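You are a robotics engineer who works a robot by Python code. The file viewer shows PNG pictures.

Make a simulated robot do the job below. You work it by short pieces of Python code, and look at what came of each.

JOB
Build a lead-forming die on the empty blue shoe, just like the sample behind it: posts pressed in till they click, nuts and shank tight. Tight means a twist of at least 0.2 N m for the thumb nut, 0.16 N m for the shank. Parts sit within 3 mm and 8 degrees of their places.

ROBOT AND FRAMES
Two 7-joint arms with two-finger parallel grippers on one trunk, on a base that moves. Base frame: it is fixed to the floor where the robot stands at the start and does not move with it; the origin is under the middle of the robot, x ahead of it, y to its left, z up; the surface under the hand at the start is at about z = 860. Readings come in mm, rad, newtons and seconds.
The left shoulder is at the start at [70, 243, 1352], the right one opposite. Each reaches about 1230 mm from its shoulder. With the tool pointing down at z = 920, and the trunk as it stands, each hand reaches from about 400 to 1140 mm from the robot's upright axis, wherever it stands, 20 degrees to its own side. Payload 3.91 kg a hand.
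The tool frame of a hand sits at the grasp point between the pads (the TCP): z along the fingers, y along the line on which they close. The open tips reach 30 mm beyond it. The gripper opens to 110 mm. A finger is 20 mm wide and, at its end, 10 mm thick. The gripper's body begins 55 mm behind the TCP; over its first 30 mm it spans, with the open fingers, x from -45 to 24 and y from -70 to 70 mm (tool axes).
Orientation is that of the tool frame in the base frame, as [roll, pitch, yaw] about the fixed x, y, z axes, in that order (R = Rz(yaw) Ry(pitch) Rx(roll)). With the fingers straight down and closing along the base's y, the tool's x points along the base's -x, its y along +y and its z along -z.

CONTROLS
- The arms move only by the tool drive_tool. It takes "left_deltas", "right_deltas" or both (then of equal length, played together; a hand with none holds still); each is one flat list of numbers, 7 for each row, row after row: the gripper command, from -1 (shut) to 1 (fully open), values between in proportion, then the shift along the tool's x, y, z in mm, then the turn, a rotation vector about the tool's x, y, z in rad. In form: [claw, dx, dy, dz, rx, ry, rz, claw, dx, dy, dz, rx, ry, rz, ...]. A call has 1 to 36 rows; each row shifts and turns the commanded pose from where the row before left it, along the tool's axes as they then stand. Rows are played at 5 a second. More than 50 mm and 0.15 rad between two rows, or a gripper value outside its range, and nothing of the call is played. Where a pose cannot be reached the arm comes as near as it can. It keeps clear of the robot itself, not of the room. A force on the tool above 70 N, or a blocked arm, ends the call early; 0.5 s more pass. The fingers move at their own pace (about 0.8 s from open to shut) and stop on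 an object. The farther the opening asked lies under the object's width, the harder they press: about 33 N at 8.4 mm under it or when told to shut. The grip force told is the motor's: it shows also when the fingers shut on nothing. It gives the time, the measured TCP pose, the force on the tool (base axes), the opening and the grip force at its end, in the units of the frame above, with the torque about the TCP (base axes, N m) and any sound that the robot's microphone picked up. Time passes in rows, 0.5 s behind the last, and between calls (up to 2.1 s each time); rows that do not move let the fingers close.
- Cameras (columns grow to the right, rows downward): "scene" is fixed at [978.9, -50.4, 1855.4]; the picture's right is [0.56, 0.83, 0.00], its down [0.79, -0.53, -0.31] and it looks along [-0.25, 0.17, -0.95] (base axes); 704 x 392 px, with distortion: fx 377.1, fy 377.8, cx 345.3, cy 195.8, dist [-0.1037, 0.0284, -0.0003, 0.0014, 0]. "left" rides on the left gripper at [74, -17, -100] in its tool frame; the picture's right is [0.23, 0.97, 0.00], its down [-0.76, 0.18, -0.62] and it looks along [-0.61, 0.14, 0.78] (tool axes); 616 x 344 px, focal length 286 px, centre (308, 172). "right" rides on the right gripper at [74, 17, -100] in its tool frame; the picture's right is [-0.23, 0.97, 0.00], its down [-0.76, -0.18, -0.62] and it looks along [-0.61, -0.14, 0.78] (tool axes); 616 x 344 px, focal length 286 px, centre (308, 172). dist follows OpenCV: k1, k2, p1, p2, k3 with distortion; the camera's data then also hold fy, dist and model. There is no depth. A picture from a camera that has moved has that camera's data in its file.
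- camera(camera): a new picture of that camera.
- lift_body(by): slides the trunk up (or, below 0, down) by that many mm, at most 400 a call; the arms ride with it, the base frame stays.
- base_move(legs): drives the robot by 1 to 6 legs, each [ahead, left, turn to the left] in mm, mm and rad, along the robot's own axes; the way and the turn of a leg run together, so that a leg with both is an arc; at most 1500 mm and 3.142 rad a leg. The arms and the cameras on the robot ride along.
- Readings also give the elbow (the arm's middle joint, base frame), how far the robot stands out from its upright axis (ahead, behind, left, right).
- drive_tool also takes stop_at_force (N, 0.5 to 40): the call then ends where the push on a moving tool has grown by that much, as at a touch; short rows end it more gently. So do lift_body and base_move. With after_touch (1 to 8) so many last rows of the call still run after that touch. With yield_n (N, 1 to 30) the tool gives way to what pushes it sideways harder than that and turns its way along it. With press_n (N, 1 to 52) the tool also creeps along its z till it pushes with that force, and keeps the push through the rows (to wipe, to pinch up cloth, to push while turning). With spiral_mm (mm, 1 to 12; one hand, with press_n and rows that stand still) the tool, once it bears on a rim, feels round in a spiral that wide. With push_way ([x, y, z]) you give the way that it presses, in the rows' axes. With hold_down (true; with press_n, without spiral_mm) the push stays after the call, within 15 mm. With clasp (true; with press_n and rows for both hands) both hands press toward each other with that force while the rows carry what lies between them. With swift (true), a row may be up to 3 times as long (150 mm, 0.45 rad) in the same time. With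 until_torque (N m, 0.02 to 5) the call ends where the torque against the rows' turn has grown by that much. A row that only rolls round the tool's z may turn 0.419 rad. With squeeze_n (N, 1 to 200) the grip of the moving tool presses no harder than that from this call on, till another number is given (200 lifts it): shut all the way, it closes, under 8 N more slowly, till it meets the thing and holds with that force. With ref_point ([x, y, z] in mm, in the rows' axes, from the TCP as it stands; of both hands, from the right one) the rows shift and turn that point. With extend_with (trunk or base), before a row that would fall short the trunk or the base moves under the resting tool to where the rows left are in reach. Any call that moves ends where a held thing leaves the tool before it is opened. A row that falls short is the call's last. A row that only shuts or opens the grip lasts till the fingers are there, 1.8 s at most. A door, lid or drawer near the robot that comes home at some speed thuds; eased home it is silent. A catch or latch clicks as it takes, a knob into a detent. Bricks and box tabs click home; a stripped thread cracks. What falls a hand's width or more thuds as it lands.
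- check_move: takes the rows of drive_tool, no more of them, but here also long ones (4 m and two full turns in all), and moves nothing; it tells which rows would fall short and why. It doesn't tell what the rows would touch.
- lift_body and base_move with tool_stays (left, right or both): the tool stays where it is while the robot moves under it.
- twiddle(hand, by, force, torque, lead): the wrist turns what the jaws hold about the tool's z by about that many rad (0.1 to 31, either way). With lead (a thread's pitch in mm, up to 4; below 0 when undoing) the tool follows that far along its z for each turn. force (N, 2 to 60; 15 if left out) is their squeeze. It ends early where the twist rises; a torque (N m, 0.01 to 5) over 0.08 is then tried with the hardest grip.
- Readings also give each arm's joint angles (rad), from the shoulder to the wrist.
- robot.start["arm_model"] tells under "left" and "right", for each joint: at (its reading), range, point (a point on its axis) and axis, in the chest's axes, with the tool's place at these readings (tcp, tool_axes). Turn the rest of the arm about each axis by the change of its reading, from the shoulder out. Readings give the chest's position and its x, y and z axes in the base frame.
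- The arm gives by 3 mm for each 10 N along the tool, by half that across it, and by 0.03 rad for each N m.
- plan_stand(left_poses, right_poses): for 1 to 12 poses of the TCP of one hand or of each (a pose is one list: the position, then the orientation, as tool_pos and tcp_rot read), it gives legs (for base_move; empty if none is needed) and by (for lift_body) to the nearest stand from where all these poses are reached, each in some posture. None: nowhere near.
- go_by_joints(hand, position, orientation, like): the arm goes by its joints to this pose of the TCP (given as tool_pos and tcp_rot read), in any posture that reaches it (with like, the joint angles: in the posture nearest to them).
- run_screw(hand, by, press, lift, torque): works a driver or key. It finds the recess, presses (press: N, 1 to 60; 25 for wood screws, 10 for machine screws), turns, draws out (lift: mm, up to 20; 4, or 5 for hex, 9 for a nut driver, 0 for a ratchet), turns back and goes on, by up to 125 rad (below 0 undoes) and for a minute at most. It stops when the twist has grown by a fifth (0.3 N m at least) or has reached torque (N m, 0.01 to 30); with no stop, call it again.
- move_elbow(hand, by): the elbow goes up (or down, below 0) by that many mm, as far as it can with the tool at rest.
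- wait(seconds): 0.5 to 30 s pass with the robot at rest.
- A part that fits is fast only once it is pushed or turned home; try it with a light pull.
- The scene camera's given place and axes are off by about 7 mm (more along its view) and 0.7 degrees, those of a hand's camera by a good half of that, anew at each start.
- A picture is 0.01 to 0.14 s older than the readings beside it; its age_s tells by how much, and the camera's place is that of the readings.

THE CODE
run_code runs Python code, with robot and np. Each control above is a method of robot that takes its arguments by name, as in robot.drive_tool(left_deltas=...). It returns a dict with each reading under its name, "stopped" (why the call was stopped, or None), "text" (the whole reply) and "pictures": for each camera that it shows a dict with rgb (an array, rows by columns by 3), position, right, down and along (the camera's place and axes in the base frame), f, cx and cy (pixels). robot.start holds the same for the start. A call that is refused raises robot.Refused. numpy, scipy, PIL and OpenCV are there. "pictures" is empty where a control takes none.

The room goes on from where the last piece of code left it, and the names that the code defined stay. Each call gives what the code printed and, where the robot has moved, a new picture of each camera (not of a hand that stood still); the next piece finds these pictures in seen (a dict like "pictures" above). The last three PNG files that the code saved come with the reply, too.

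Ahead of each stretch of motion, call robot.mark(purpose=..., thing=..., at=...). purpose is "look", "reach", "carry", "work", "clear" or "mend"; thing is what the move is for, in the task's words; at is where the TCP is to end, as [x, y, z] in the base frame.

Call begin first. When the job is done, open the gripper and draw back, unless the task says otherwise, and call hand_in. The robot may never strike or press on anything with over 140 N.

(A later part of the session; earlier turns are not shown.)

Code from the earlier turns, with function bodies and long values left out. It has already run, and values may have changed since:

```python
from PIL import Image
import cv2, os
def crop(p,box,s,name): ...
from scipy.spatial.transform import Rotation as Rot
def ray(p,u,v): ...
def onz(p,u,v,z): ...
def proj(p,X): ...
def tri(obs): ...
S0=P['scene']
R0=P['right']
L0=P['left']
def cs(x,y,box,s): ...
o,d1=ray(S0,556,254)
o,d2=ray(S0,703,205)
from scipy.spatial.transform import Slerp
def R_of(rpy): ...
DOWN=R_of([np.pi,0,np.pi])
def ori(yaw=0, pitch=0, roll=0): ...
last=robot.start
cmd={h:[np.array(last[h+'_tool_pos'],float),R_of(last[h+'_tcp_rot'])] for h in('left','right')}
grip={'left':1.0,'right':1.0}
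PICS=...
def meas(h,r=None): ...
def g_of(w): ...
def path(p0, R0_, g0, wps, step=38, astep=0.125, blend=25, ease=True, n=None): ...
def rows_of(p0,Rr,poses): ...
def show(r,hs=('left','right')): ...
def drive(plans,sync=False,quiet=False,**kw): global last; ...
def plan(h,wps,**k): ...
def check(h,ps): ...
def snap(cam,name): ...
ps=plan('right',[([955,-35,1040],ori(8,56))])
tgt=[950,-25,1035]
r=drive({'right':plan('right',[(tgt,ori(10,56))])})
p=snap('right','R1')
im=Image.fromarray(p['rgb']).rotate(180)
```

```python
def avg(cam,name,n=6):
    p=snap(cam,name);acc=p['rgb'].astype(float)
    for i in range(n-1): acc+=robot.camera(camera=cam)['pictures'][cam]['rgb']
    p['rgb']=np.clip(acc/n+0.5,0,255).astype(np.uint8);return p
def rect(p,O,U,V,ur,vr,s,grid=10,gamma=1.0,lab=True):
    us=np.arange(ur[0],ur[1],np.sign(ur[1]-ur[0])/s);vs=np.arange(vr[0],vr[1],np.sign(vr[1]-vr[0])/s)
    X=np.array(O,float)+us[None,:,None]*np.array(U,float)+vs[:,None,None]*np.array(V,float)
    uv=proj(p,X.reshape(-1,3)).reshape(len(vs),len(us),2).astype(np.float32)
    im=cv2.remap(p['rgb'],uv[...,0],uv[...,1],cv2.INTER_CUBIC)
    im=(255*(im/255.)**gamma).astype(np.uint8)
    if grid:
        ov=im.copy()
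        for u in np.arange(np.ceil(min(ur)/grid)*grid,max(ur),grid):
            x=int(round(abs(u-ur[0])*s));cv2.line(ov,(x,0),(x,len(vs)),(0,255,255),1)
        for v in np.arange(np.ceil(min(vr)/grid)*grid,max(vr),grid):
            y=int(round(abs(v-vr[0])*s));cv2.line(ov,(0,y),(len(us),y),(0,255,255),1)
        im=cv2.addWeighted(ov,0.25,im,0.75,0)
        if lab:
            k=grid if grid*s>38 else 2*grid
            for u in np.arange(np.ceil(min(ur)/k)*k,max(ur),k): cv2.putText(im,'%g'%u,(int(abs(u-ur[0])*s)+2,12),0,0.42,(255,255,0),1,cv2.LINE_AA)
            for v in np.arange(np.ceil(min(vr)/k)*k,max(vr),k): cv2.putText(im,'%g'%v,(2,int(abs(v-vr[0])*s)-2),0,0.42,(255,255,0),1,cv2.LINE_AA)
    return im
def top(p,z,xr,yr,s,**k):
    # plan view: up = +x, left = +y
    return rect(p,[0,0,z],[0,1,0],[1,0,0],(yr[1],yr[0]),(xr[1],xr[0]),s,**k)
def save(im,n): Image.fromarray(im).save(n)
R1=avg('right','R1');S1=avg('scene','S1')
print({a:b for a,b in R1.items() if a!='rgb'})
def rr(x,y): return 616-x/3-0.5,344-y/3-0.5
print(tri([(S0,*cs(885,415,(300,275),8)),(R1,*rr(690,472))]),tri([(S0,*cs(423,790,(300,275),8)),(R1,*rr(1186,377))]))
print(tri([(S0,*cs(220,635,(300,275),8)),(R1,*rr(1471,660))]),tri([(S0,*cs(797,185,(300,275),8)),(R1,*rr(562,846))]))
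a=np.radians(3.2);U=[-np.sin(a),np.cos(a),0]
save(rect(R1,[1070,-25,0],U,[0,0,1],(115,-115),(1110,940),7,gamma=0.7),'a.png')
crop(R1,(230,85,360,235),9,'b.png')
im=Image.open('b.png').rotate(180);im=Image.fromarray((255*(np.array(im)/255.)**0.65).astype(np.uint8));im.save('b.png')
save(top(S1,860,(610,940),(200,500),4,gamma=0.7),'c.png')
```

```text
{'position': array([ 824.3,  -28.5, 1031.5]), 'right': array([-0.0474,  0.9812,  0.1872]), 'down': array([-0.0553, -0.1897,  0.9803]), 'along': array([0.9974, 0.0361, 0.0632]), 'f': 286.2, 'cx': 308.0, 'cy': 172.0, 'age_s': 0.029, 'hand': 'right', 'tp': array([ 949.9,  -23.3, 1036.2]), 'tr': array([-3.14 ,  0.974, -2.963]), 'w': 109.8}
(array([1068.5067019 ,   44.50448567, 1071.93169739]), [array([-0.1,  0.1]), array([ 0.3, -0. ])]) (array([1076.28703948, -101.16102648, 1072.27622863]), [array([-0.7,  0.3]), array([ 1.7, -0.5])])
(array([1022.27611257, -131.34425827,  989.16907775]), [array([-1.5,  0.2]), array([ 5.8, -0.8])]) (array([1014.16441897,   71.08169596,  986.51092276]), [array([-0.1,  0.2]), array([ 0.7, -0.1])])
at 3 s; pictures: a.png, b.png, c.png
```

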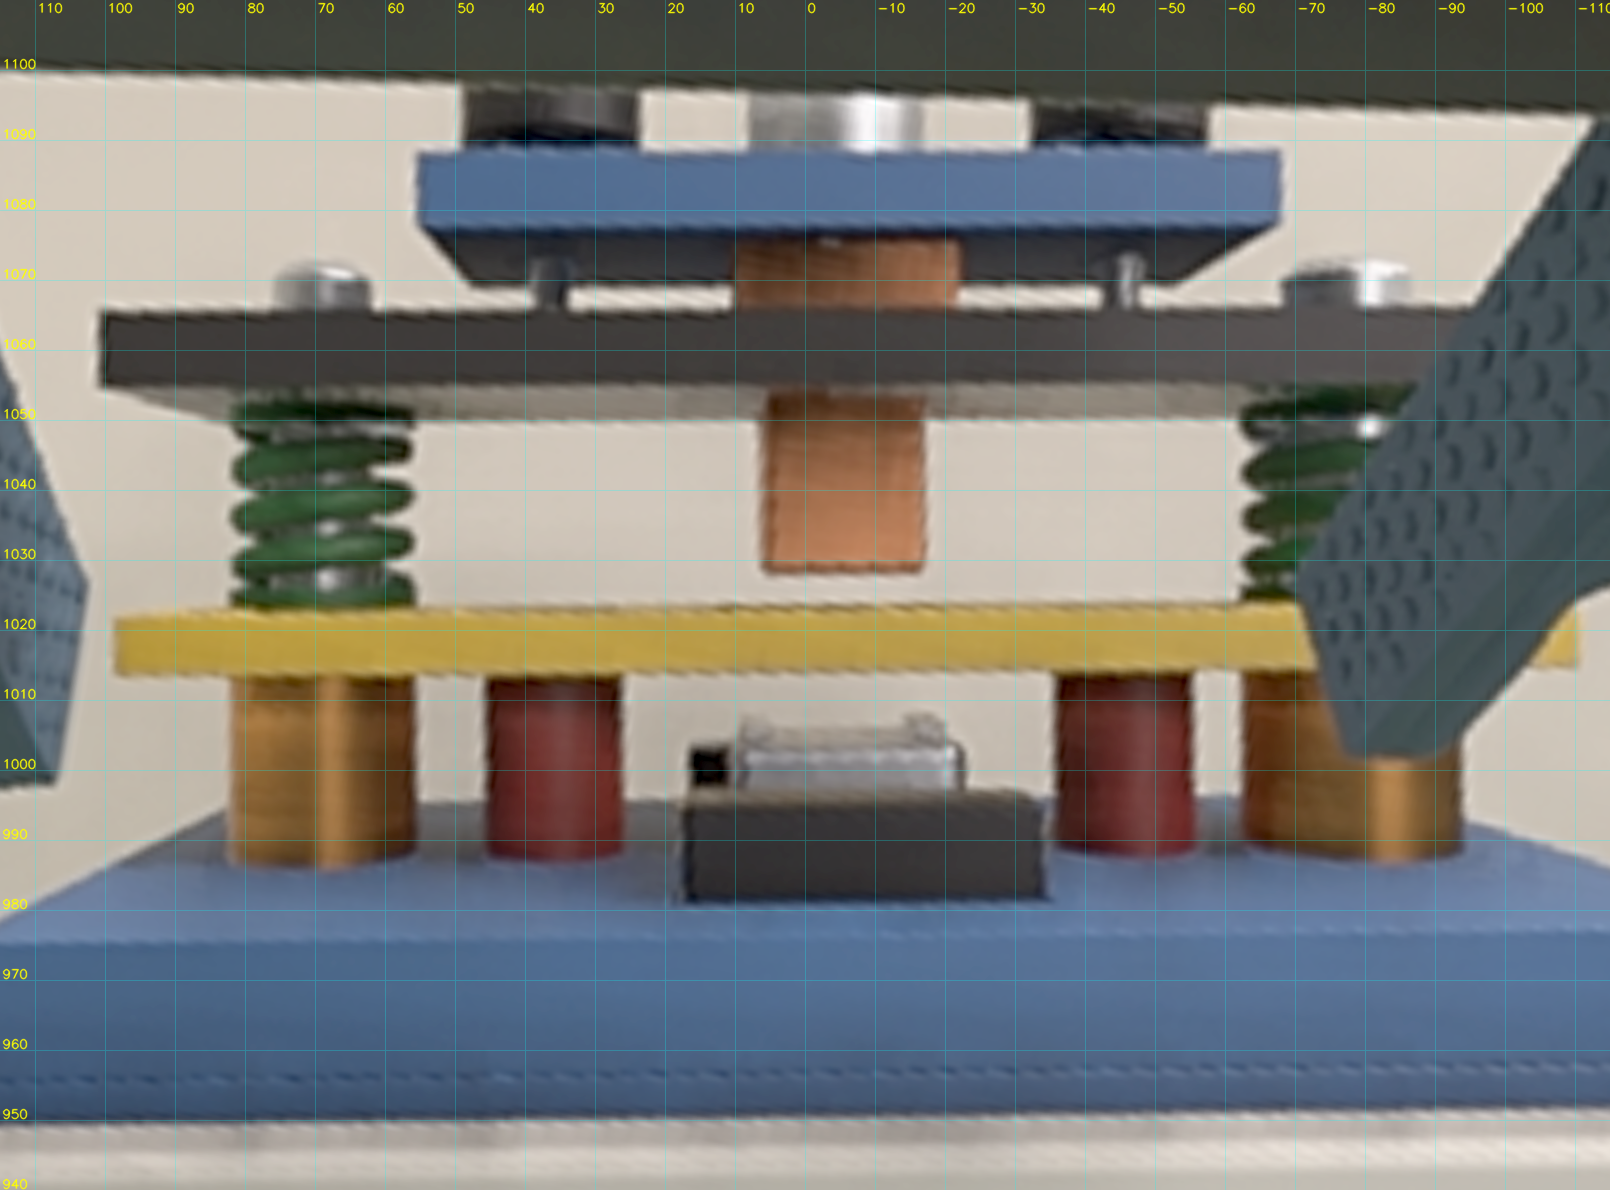

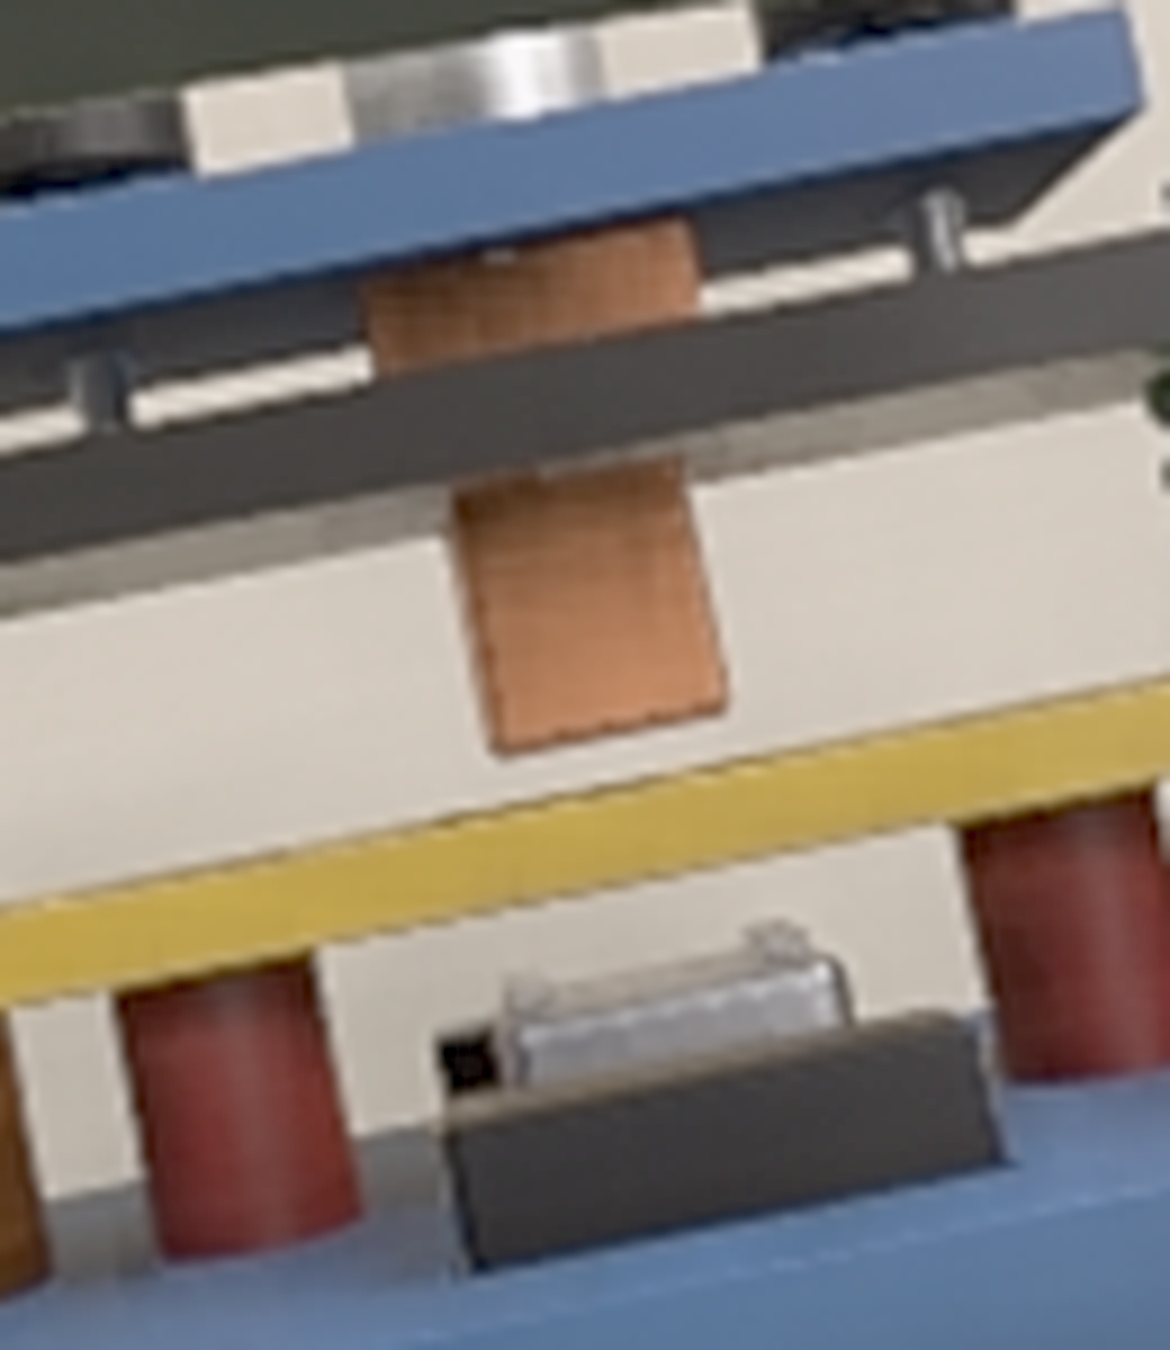

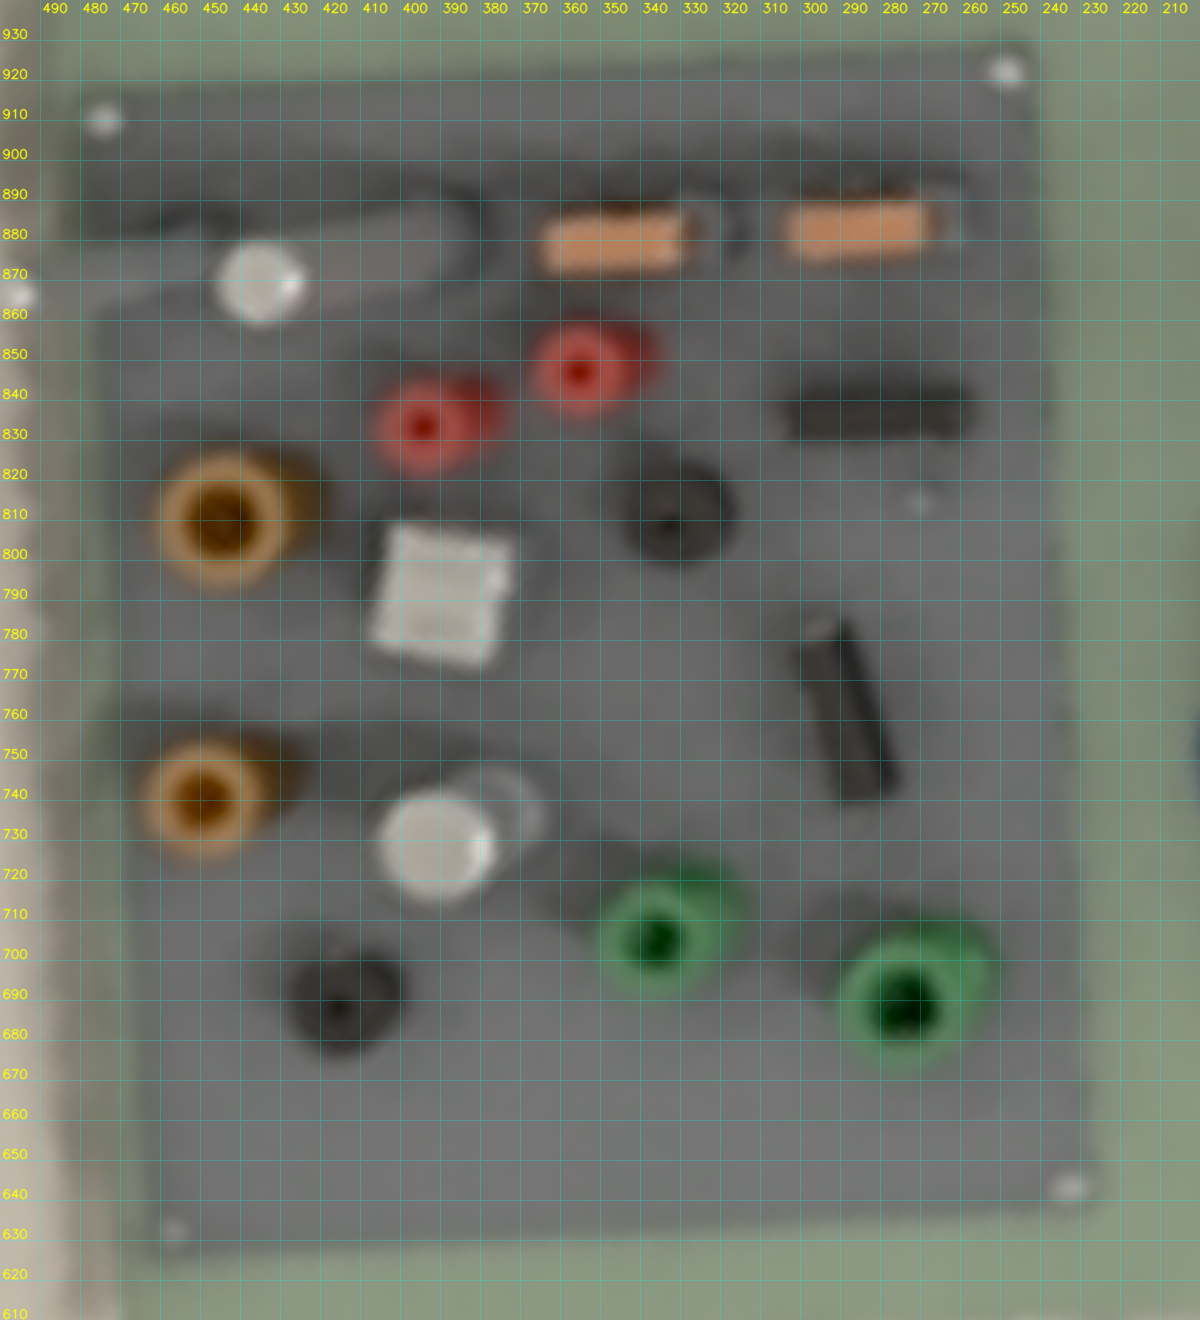

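```python
AM=robot.start['arm_model']
def fk(h,q,chest=None):
    m=AM[h];r=chest or last
    C=np.array(r['chest axes']).T;c=np.array(r['chest position'])
    R=np.eye(3);t=np.zeros(3);pts=[];axs=[]
    for i in range(7):
        p=R@np.array(m['point'][i])+t;a=R@np.array(m['axis'][i]);a/=np.linalg.norm(a)
        pts.append(C@p+c);axs.append(C@a)
        Q=Rot.from_rotvec(a*(q[i]-m['at'][i])).as_matrix()
        R=Q@R;t=Q@(t-p)+p
    T=C@(R@np.array(m['tcp'])+t)+c
    A=C@R@np.array(m['tool_axes']).T
    return T,Rot.from_matrix(A),np.array(pts),np.array(axs)
for h in('left','right'):
    T,A,pts,ax=fk(h,last[h+'_joint angles']);print(h,T.round(1),last[h+'_tool_pos'],np.degrees((A*meas(h)[1].inv()).as_rotvec()).round(2),pts[3].round(),pts[5].round())
def ik_follow(h,q,poses,it=12):
    q=np.array(q,float);rg=np.array(AM[h]['range']);out=[]
    for P_,Q_,g in poses:
        for k in range(it):
            T,A,pts,ax=fk(h,q)
            e=np.r_[(P_-T)/300,(Q_*A.inv()).as_rotvec()]
            J=np.array([np.r_[np.cross(ax[i],T-pts[i])/300,ax[i]] for i in range(7)]).T
            W=np.ones(7)
            for _ in range(3):
                Jw=J*W;dq=W*(Jw.T@np.linalg.solve(Jw@Jw.T+1e-4*np.eye(6),e))
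                bad=((q+dq<rg[:,0])&(dq<0))|((q+dq>rg[:,1])&(dq>0))
                if not bad.any():break
                W[bad]=0
            q=q+dq
        T,A,pts,ax=fk(h,q)
        out.append((q.copy(),pts[3],np.linalg.norm(P_-T),(Q_*A.inv()).magnitude()))
    return out
def sim(h,wps):
    ps=plan(h,wps);o=ik_follow(h,last[h+'_joint angles'],ps)
    q,e,d,a=o[-1];print('  q',q.round(2),'elb',e.round(),'err',round(d,1),round(a,3),'max elbow y',round(max(x[1][1] for x in o)))
    return ps
for y,pt in[(0,0),(45,0),(90,0),(90,12),(-45,0),(-90,-25)]:
    print(y,pt);ps=sim('left',[([760,360,1060],ori(y/2,0)),([875,440,930],ori(y,pt))]);check('left',ps)
```

```text
left [ 505.1  380.9 1004.3] [515.1, 380.0, 999.7] [-0.12 -0.46  0.11] [ 528.   46. 1566.] [ 504.  381. 1194.]
right [ 938.6  -23.5 1045.5] [949.9, -23.3, 1036.2] [-0.02 -0.5   0.11] [ 522. -478. 1164.] [ 783.  -51. 1151.]
0 0
  q [ 1.77 -0.19  2.43  1.34  1.09  0.86  2.26] elb [ 600.  161. 1432.] err 0.0 0.0 max elbow y 161
14 rows: every row is in reach
45 0
  q [ 1.7  -0.26  2.28  1.34  1.25  0.96  3.  ] elb [ 598.  127. 1396.] err 0.0 0.0 max elbow y 141
14 rows: every row is in reach
90 0
  q [ 1.84 -0.38  2.3   1.71  1.53  0.93  2.98] elb [ 570.   64. 1462.] err 106.4 0.485 max elbow y 64
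15 rows: left hand would fall short: row 9, 10, 11, 12, 13, 14, 15 (row 9: joint 2, 7 at its end (1 is at the shoulder); short by 10.0 mm and 0.052 rad; another posture of the arm reaches the last pose; with extend_with the robot looks for a place from which the rows are in reach)
90 12
  q [ 1.8  -0.35  2.35  1.69  1.83  0.6   2.99] elb [ 580.   81. 1443.] err 58.6 0.38 max elbow y 81
15 rows: left hand would fall short: row 9, 10, 11, 12, 13, 14, 15 (row 9: joint 2, 7 at its end (1 is at the shoulder); short by 16.0 mm and 0.07 rad; another posture of the arm reaches the last pose; with extend_with the robot looks for a place from which the rows are in reach)
-45 0
  q [ 1.8  -0.17  2.48  1.34  1.02  0.83  1.5 ] elb [ 600.  174. 1443.] err 0.0 0.0 max elbow y 174
14 rows: every row is in reach
-90 -25
  q [ 1.71 -0.36  2.32  1.38  0.77  0.64  1.06] elb [ 585.   76. 1395.] err 0.0 0.0 max elbow y 76
16 rows: every row is in reach
at 3 s; pictures: scene
```

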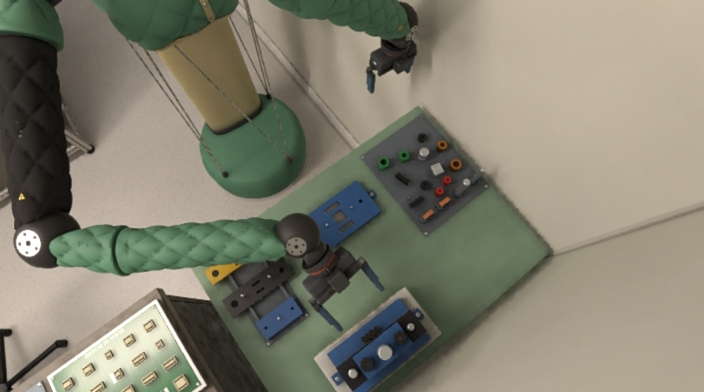

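```python
pl=plan('left',[([715,360,1030],ori(0,0))],n=11)
pr=plan('right',[([670,-210,1060],ori(-45,0))],n=11)
check('left',pl);check('right',pr)
robot.mark(purpose='reach',thing='thick post (left hand); right hand goes toward the plates',at=[715,360,1030])
r=drive({'left':pl,'right':pr})
L1=avg('left','L1');R2=avg('right','R2');S2=avg('scene','S2')
crop(L1,(0,0,616,280),3,'a.png');crop(R2,(0,0,616,280),3,'b.png')
```

```text
11 rows: every row is in reach
11 rows: every row is in reach
left err vs cmd [-2.7  3.4  0. ] [ 0.21 -0.   -0.03]
right err vs cmd [-1.3 -0.2  2.9] [-0.31  0.15  0.05]
left pos [ 712.3  363.4 1030. ] rel.rot [ 0.21  0.   -0.03] F [-0.4, -0.8, -0.2] M [-0.02, -0.01, -0.01] w 109.8 gf 0.2 elb [528.0, 44.5, 1571.1] q [2.08, -0.41, 2.505, 1.929, 1.276, 0.784, 1.97]
right pos [ 668.7 -210.2 1062.9] rel.rot [ -0.32  -0.11 -44.95] F [0.0, -0.5, -0.1] M [-0.01, 0.02, -0.02] w 109.8 gf 0.0 elb [403.2, -626.4, 1162.5] q [1.016, 0.852, -1.082, 2.073, -1.873, 1.785, -1.257]
t 6.6 chest [12.7, -2.4, 1350.3] stopped: None | left joints allow a turn about the tool's z of: [5.061, -0.873] / right joints allow a turn about the tool's z of: [4.363, -1.745]
at 7 s; pictures: scene, right, left, a.png, b.png
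```

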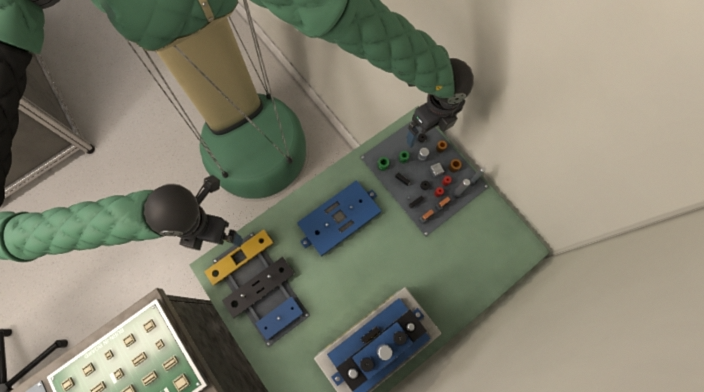

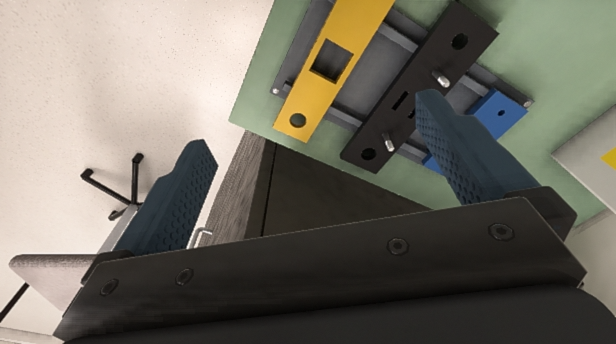

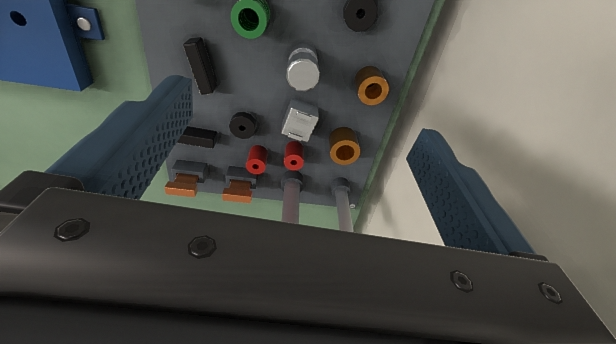

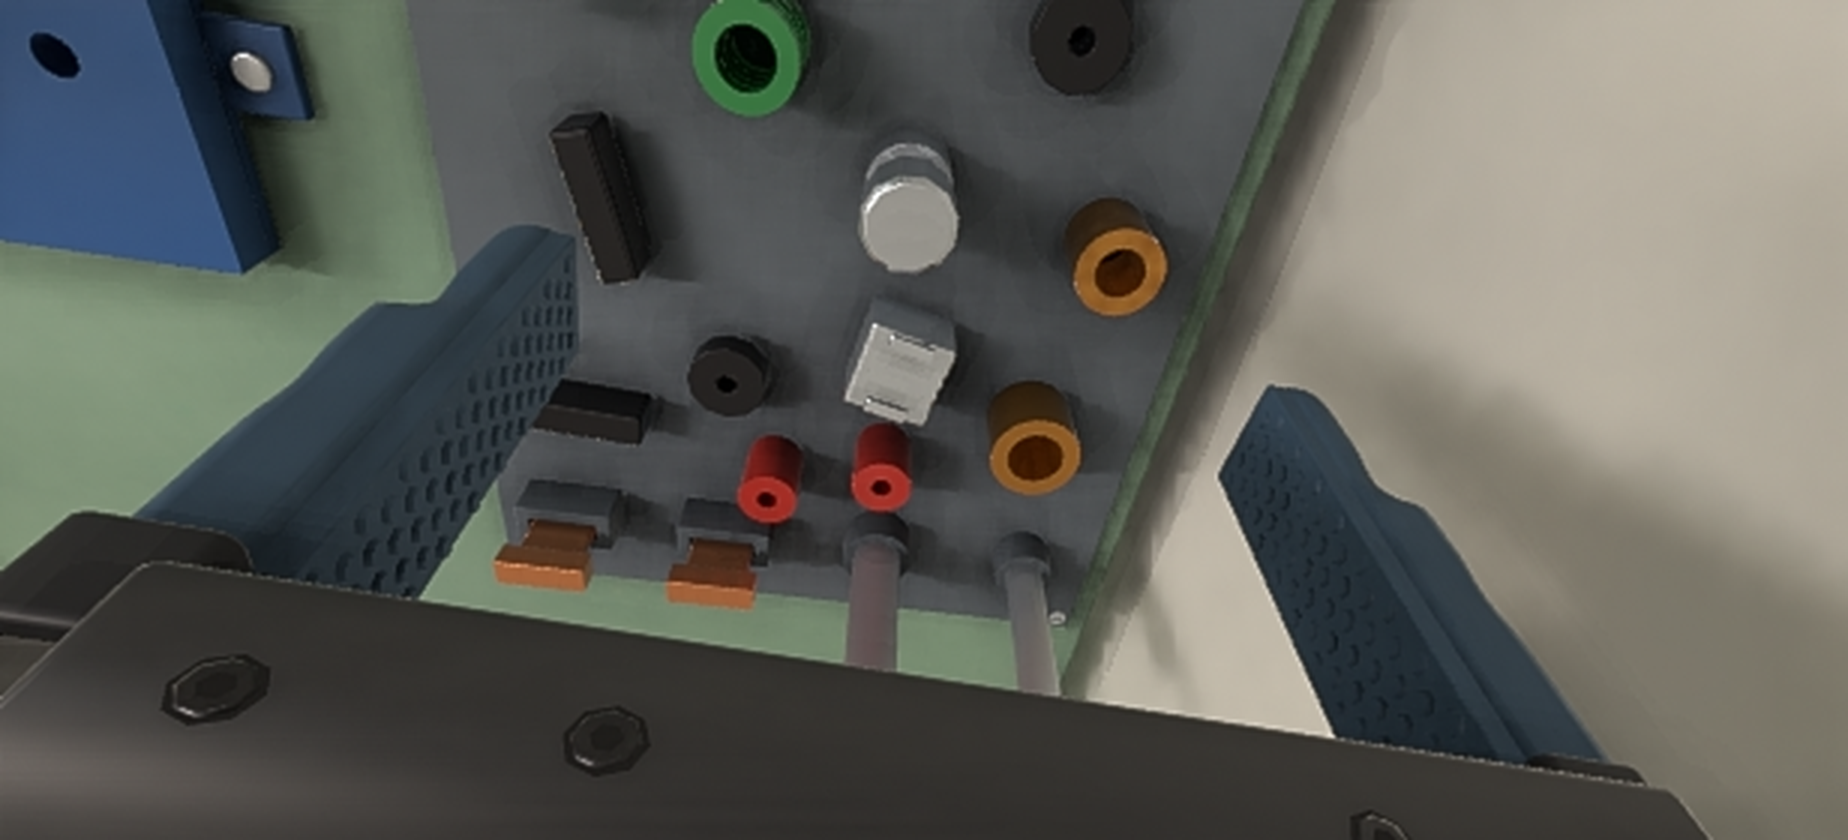

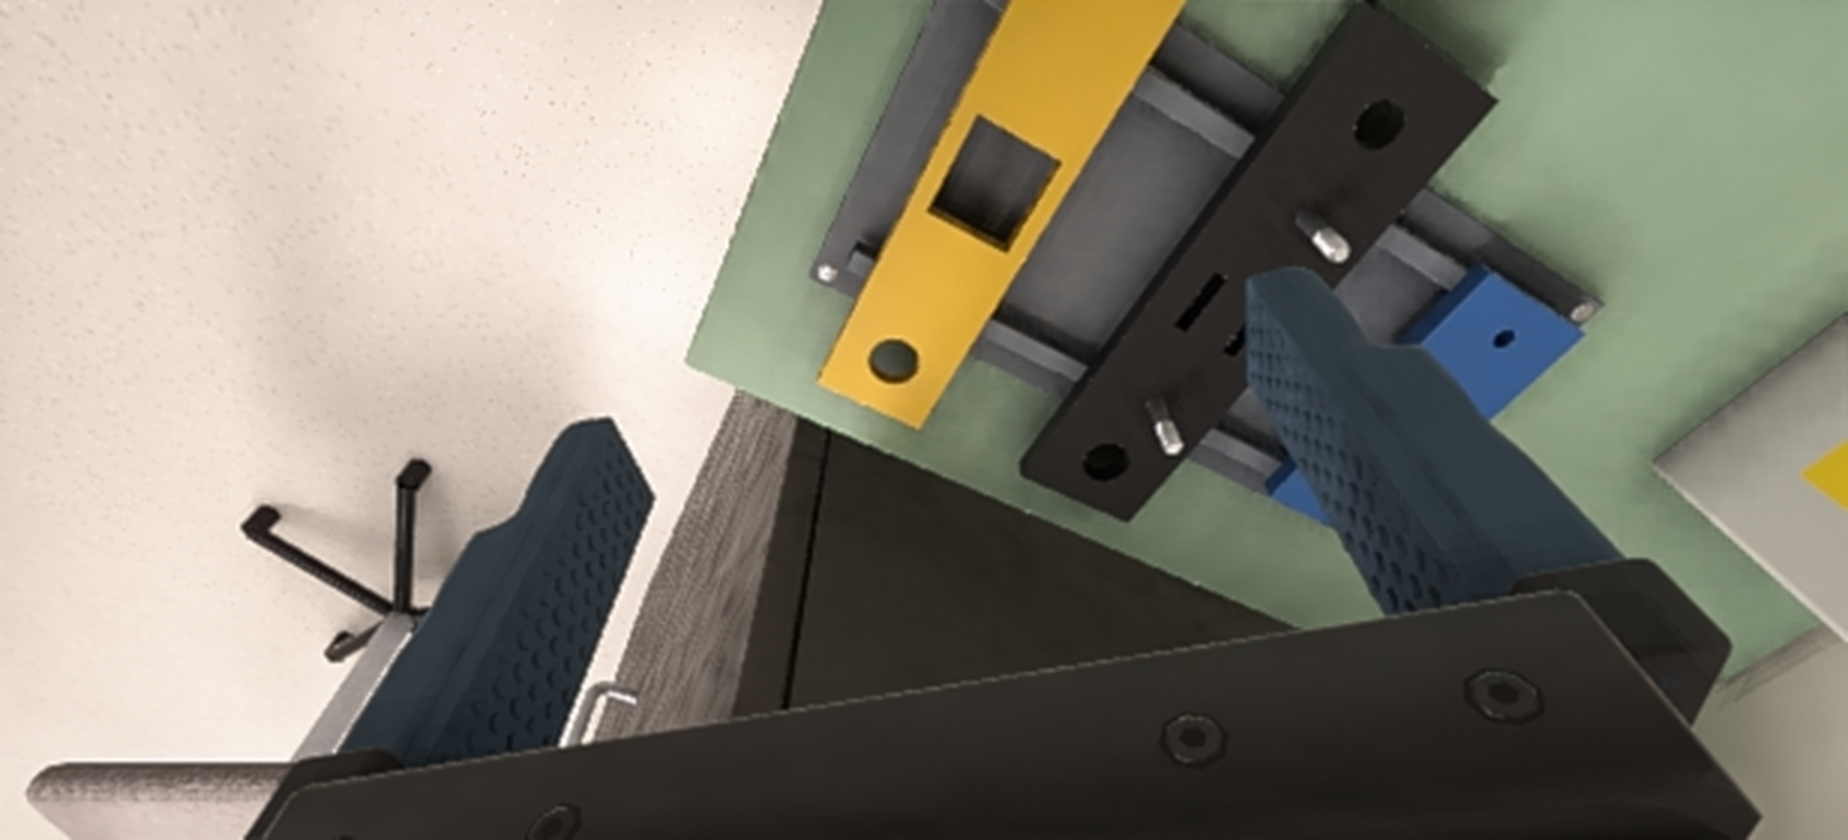

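```python
def f3(x,y): return x/3-0.5+0.17,y/3-0.5+0.17
def sc(x,y): return tuple(proj(S1,[x,y,860])[0])
for n,(a,b) in dict(spr2=((746,55),(705,336)),nut1=((1081,40),(688,415.5)),shank=((908,224),(728.5,391)),bush1=((1119,271),(740.5,449)),bush2=((1035,456),(810,444.5)),nut2=((726,384),(809,332.5)),red1=((881,487),(833.5,394.5)),red2=((766,499),(847,355)),boltFL=((1057,618),(910,474))).items():
    print(n,tri([(L1,*f3(*a)),(S1,*sc(*b))]))
print('nut1 L0L1',tri([(L1,*f3(1081,40)),(L0,691/2.4-0.3,509/2.4-0.3)]))
print('holeL',tri([(L1,*f3(55,55)),(R0,463,82)]),'earL',tri([(L1,*f3(252,72)),(R0,492.5,68)]))
save(top(L1,868,(670,930),(190,520),4.5,gamma=0.7),'a.png')
save(top(R0,860,(680,830),(-60,210),5.5,gamma=0.7),'b.png')
crop(L1,(270,90,330,150),16,'c.png')
```

```text
spr2 (array([702.32295743, 318.30621395, 882.77194718]), [array([ 9.4, 15.4]), array([-4.4, -0.8])])
nut1 (array([680.34154969, 408.81805387, 851.92977881]), [array([ 8.1, 10.7]), array([-3.9,  0.4])])
shank (array([730.75486339, 368.56222737, 888.42279652]), [array([8.4, 9.4]), array([-3.8,  0.4])])
bush1 (array([738.2678018 , 441.65479467, 856.84447975]), [array([6.6, 4.9]), array([-2.7,  1.1])])
bush2 (array([809.94102019, 433.44061172, 865.96071189]), [array([5.4, 3.7]), array([-2.4,  1.2])])
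nut2 (array([805.79963427, 319.52509325, 870.23687014]), [array([7. , 6.9]), array([-3.6,  0.3])])
red1 (array([833.0022725 , 379.73396482, 873.47683449]), [array([5.9, 4.7]), array([-3. ,  0.9])])
red2 (array([845.81741505, 338.84219822, 877.80018296]), [array([6.2, 5.4]), array([-3.3,  0.7])])
boltFL (array([908.64845637, 476.46653577, 844.17165279]), [array([3.2, 1.9]), array([-1.6,  1. ])])
nut1 L0L1 (array([670.25699072, 393.09768312, 881.90259532]), [array([-0., -0.]), array([0.1, 0. ])])
holeL (array([734.51133657, 137.24414451, 884.5807887 ]), [array([-0.1,  2.4]), array([ 0. , -1.5])]) earL (array([731.6846615 , 176.78527384, 870.85622066]), [array([-0.1,  1.7]), array([ 0.1, -1.1])])
at 7 s; pictures: a.png, b.png, c.png
```

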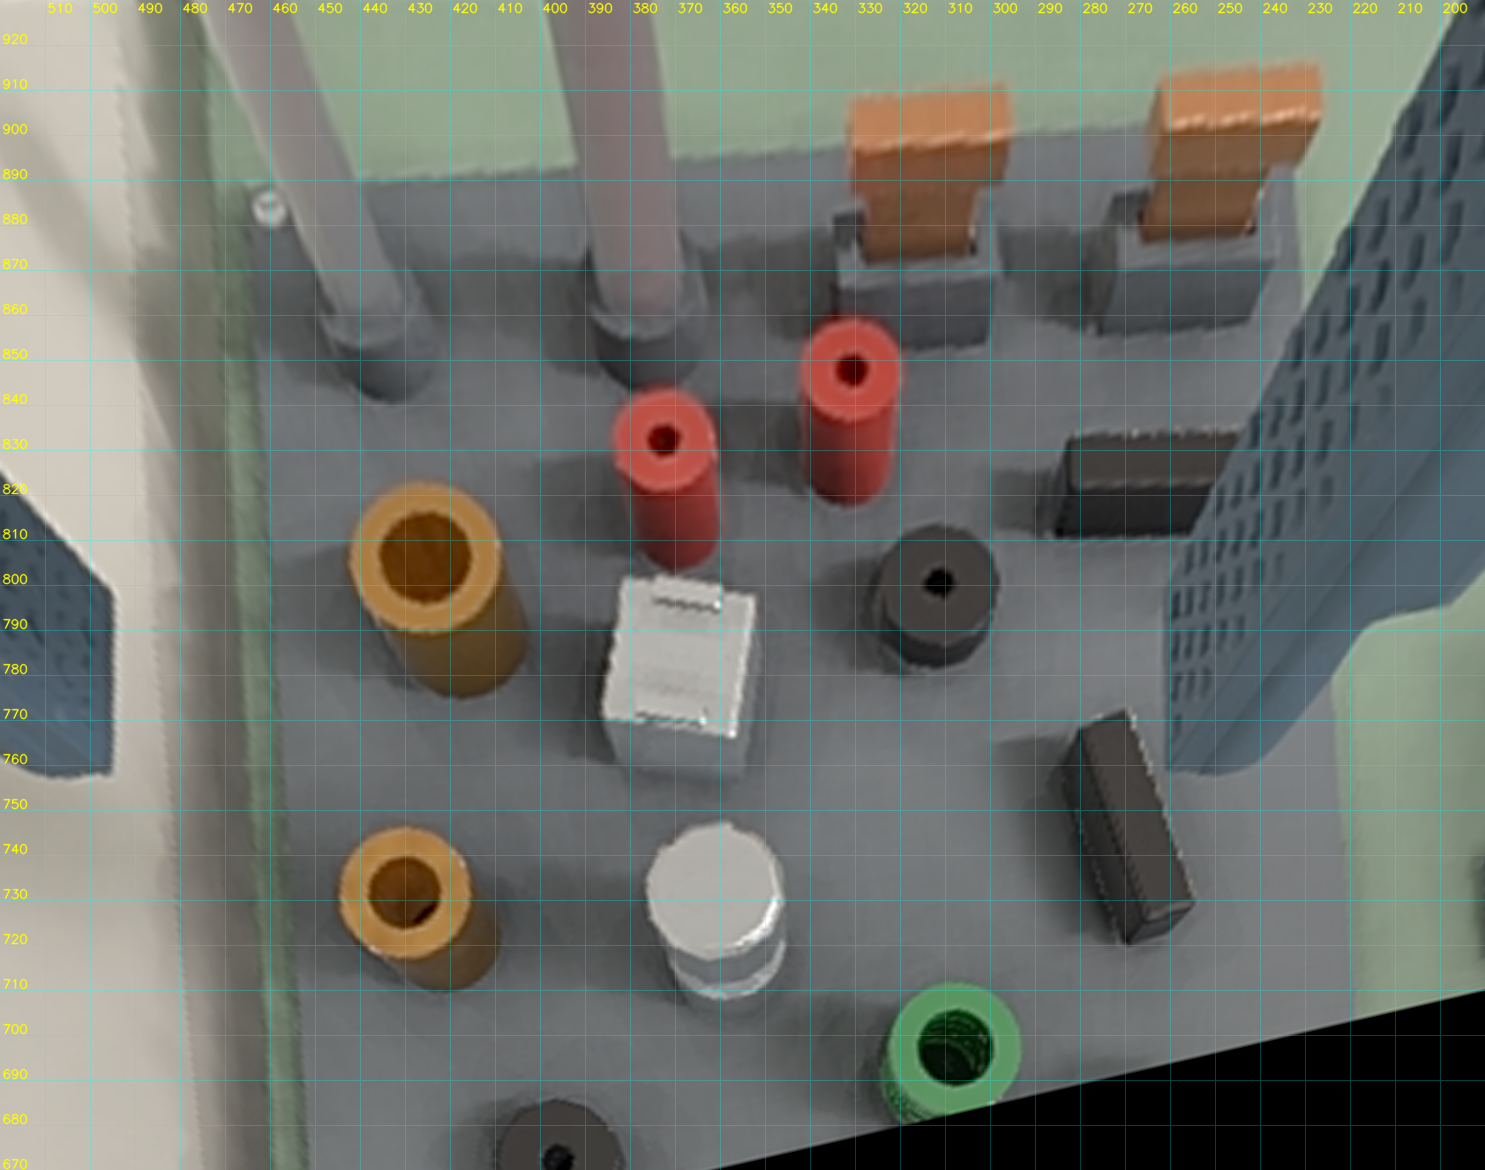

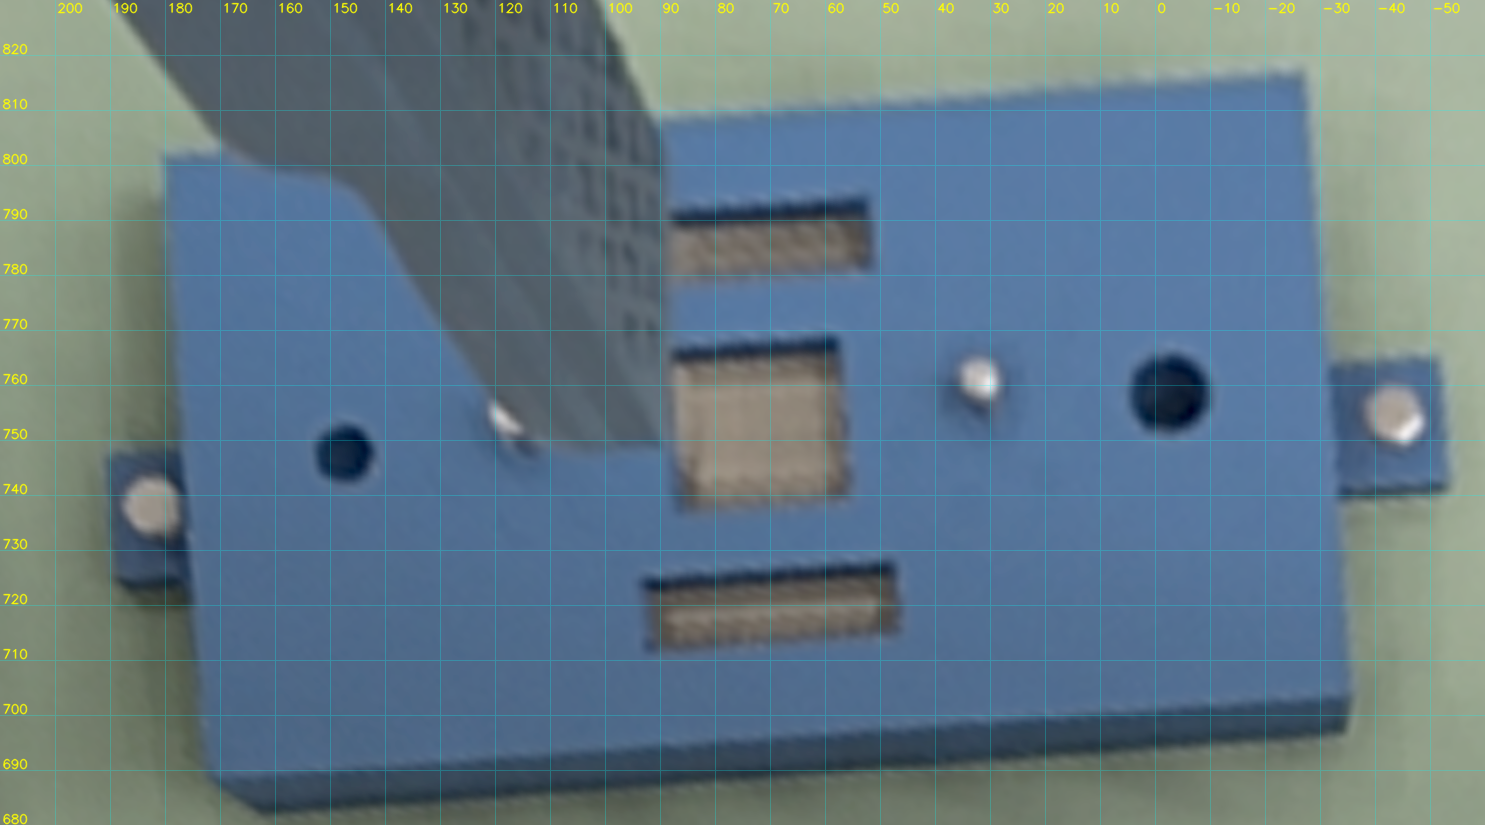

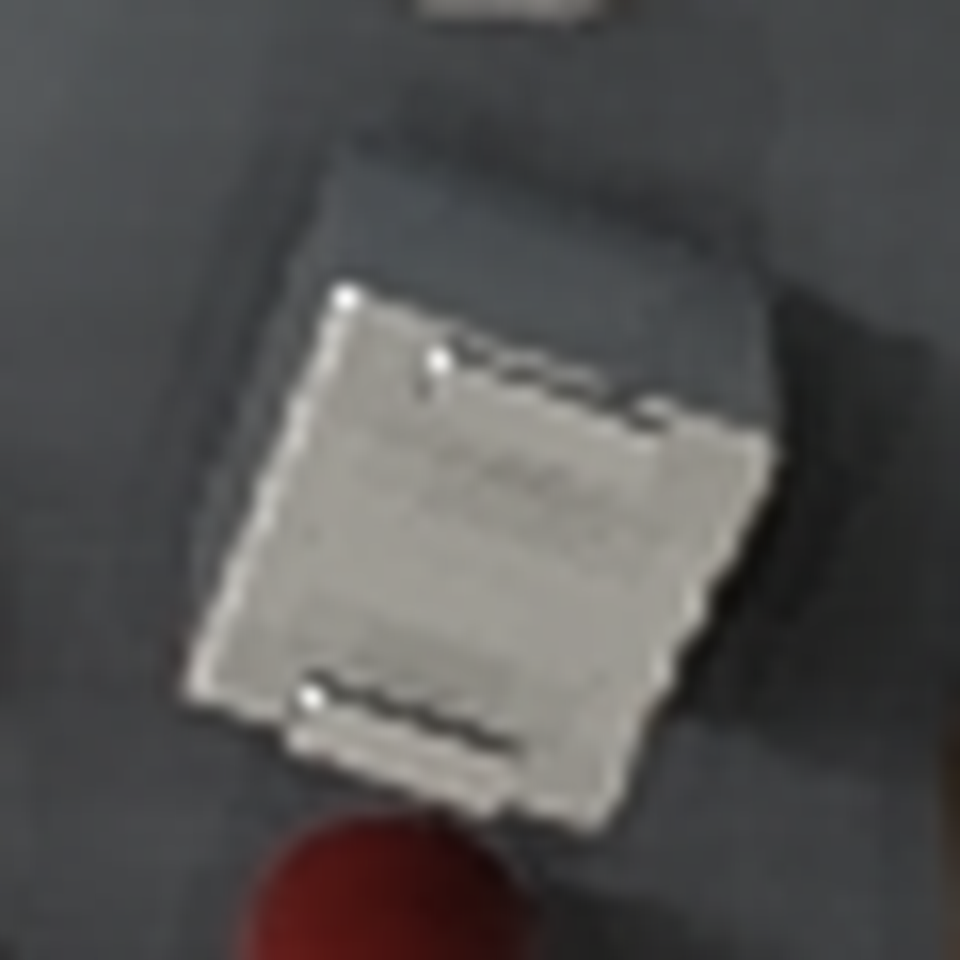

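```python
from scipy.ndimage import map_coordinates
from scipy.optimize import least_squares
def sample(p,X):
    sh=X.shape[:-1];uv=proj(p,X.reshape(-1,3))
    im=np.sqrt(p['rgb'].astype(float))
    return np.stack([map_coordinates(im[...,c],[uv[:,1],uv[:,0]],order=1,mode='nearest') for c in range(3)],-1).reshape(*sh,3),uv.reshape(*sh,2)
def circ(p,c,r,w=2.0,arc=(0,360),fixr=False,n=72,it=3):
    c=np.array(c,float)
    for k in range(it):
        a=np.radians(np.linspace(arc[0],arc[1],n,endpoint=False));rs=r+np.linspace(-w,w,41)
        X=c+np.stack([np.cos(a)[:,None]*rs,np.sin(a)[:,None]*rs,0*a[:,None]*rs],-1)
        I,uv=sample(p,X);G=np.linalg.norm(np.diff(I,axis=1),axis=2);rm=(rs[1:]+rs[:-1])/2
        G2=np.maximum(G-0.5*G.max(1,keepdims=True),0);re=(G2*rm).sum(1)/(G2.sum(1)+1e-9);wt=G.max(1);wt=np.minimum(wt/np.percentile(wt,70),1)
        ok=(uv[:,20,0]>1)&(uv[:,20,0]<p['rgb'].shape[1]-2)&(uv[:,20,1]>1)&(uv[:,20,1]<p['rgb'].shape[0]-2)&(G2.sum(1)>0);wt=wt*ok
        pts=c[:2]+np.stack([np.cos(a)*re,np.sin(a)*re],1)
        f=lambda x:wt*(np.linalg.norm(pts-x[:2],axis=1)-(r if fixr else x[2]))
        s=least_squares(f,[c[0],c[1],r],loss='cauchy',f_scale=0.25);c[:2]=s.x[:2];r=r if fixr else s.x[2]
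    return c,r,float(np.sqrt(np.mean(s.fun**2)))
OBS={}
def addc(name,pn,uv,z,r,**k):
    p=PICS[pn];c,r2,e=circ(p,onz(p,*uv,z),r,**k);OBS[(name,pn)]=(proj(p,c)[0],0.35 if pn[0]!='S' else 0.5)
    print(name,pn,c.round(2),'r',round(r2,2),'e',round(e,2),'duv',(OBS[(name,pn)][0]-uv).round(1));return c
def addp(name,pn,uv,s=0.7): OBS[(name,pn)]=(np.array(uv,float),s)
PICS['R0']['rgb']=R0['rgb']
for n,uv,z,r in [('spr2',f3(746,55),897,7.5),('nut1',f3(1081,40),880,3),('shank',f3(908,224),900,13),('bush1',f3(1119,271),892,13),('bush2',f3(1035,456),892,15),('nut2',f3(726,384),880,3),('red1',f3(881,487),892,10),('red2',f3(766,499),892,10),('holeL',f3(55,55),884,5),('earL',f3(252,72),872,5)]:
    addc(n,'L1',uv,z,r)
addp('boltFL','L1',f3(1057,618));addp('shoeFL','L1',f3(242,272))
addc('nut1','L0',(691/2.4-.3,509/2.4-.3),880,3);addp('boltNL','L0',(833/2.4-.3,404/2.4-.3))
def ra(x,y): return cs(x,y,(300,0),4.5)
def rb(x,y): return cs(x,y,(100,40),5)
for n,uv,z,r in [('holeR',ra(220,508),884,6.7),('holeL',ra(731,367),884,5),('earR',ra(87,523),872,5),('earL',ra(867,307),872,5),('nut2',ra(1360,420),880,3),('yelR',rb(198,419),895,9),('yelL',rb(679,269),895,7.5),('blkL',rb(825,567),897,7.5),('capL',rb(845,811),897,3.5),('capR',rb(630,861),897,3.5)]:
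    addc(n,'R0',uv,z,r)
for n,uv in dict(shoeFL=ra(828,512),shoeNL=ra(855,131),shoeNR=ra(82,362),shoeFR=ra(173,676),rkNR=rb(182,267),rkNL=rb(581,131),rkFL=rb(934,824),yw1=rb(345,315),yw2=rb(456,279),yw3=rb(514,379),yw4=rb(410,412),yFR=rb(186,504),yNR=rb(82,372),bFL=rb(924,597),cFL=rb(911,846),tabNR=(81,77)).items(): addp(n,'R0',uv)
for n,uv,z,r in [('yelR',f3(894,361),895,9),('blkL',f3(1379,124),897,7.5),('blkR',f3(1106,462),897,9),('capL',f3(1504,339),897,3.5)]: addc(n,'R2',uv,z,r)
for n,uv in dict(rkNR=f3(827,272),rkFL=f3(1581,311),yw1=f3(927,209),yw2=f3(980,115),yw3=f3(1062,162),yw4=f3(1008,252),yFR=f3(920,429),yNR=f3(819,380),bFL=f3(1497,100),cFL=f3(1584,335),tabNR=f3(685,360)).items(): addp(n,'R2',uv)
for n,b in dict(spr2=(705,336),nut1=(688,415.5),shank=(728.5,391),bush1=(740.5,449),bush2=(810,444.5),nut2=(809,332.5),red1=(833.5,394.5),red2=(847,355),boltFL=(910,474),boltNL=(632,456.5),boltNR=(643,232),boltFR=(922,248.5),spr1=(688.5,274),post1=(869.5,435),post2=(866,496)).items(): addp(n,'S1',sc(*b),0.5)
def sq(x,y): return cs(x,y,(190,165),5)
for n,b in dict(holeR=(636,338),holeL=(853,181),earR=(574,387),earL=(910,146),yelR=(127,542),yelL=(356,379),blkL=(457,524),blkR=(223,694),capL=(511,717),capR=(379,815),rkNR=(125,480),rkNL=(308,349),rkFL=(584,750),rkFR=(392,894)).items(): addp(n,'S1',sq(*b),0.5)
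for n,b in dict(shoeFL=(956,232),shoeNL=(833,80),shoeNR=(539,293),shoeFR=(657,454),yFR=(116,601),yNR=(74,538),cFL=(563,736)).items(): addp(n,'S1',sq(*b),0.8)
addp('smpL','S1',cs(885,415,(300,275),8));addp('smpR','S1',cs(423,790,(300,275),8))
im=[np.array(Image.fromarray(p['rgb']).crop(b).resize((700,700),Image.BICUBIC)) for p,b in [(L1,(150,60,220,130)),(L1,(390,115,460,185)),(R2,(165,125,235,195)),(R2,(395,75,465,145))]]
save((255*(np.vstack([np.hstack(im[:2]),np.hstack(im[2:])])/255.)**0.6).astype(np.uint8),'a.png')
```

```text
spr2 L1 [690.73 311.8  897.  ] r 7.31 e 0.14 duv [-0.1  1.2]
nut1 L1 [670.6 393.8 880. ] r 3.24 e 0.09 duv [0.3 0.2]
shank L1 [720.74 359.57 900.  ] r 12.89 e 0.35 duv [0.7 0.7]
bush1 L1 [723.19 422.27 892.  ] r 13.18 e 0.18 duv [0.3 0.7]
bush2 L1 [790.83 418.08 892.  ] r 15.11 e 0.22 duv [-0.   0.7]
nut2 L1 [793.23 312.81 880.  ] r 2.76 e 0.13 duv [-0.   0.1]
red1 L1 [814.72 369.98 892.  ] r 10.22 e 0.31 duv [-0.1  0.2]
red2 L1 [828.8  332.06 892.  ] r 10.18 e 0.2 duv [0.1 0.2]
holeL L1 [732.96 137.19 884.  ] r 5.09 e 0.14 duv [-0.4  0. ]
earL L1 [730.04 177.5  872.  ] r 4.84 e 0.15 duv [-0.5  0. ]
nut1 L0 [673.84 393.76 880.  ] r 2.51 e 0.22 duv [0.2 1. ]
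holeR R0 [745.89  -3.24 884.  ] r 6.36 e 0.18 duv [0.1 0.3]
holeL R0 [735.59 136.85 884.  ] r 4.63 e 0.12 duv [0.4 0.2]
earR R0 [748.75 -42.64 872.  ] r 4.85 e 0.23 duv [0.2 0.7]
earL R0 [732.53 175.78 872.  ] r 4.86 e 0.19 duv [-0.1  0.4]
nut2 R0 [794.15 311.74 880.  ] r 2.17 e 0.19 duv [0.5 0.9]
yelR R0 [ 694.16 -269.14  895.  ] r 8.63 e 0.16 duv [0.1 0.1]
yelL R0 [ 684.3  -133.06  895.  ] r 6.5 e 0.14 duv [-0.1  0.3]
blkL R0 [ 774.38 -126.23  897.  ] r 5.87 e 0.29 duv [-0.3  0.6]
capL R0 [ 864.34 -149.27  897.  ] r 2.15 e 0.11 duv [-0.1 -0.1]
capR R0 [ 870.06 -224.75  897.  ] r 2.42 e 0.16 duv [-0.  -0.1]
yelR R2 [ 694.93 -276.1   895.  ] r 8.6 e 0.15 duv [-0.2  0.1]
blkL R2 [ 775.18 -134.03  897.  ] r 6.65 e 0.24 duv [0.1 0.2]
blkR R2 [ 784.23 -269.47  897.  ] r 8.26 e 0.21 duv [-0.2  0. ]
capL R2 [ 866.02 -157.68  897.  ] r 2.9 e 0.11 duv [-0.  -0.3]
at 7 s; pictures: a.png
```

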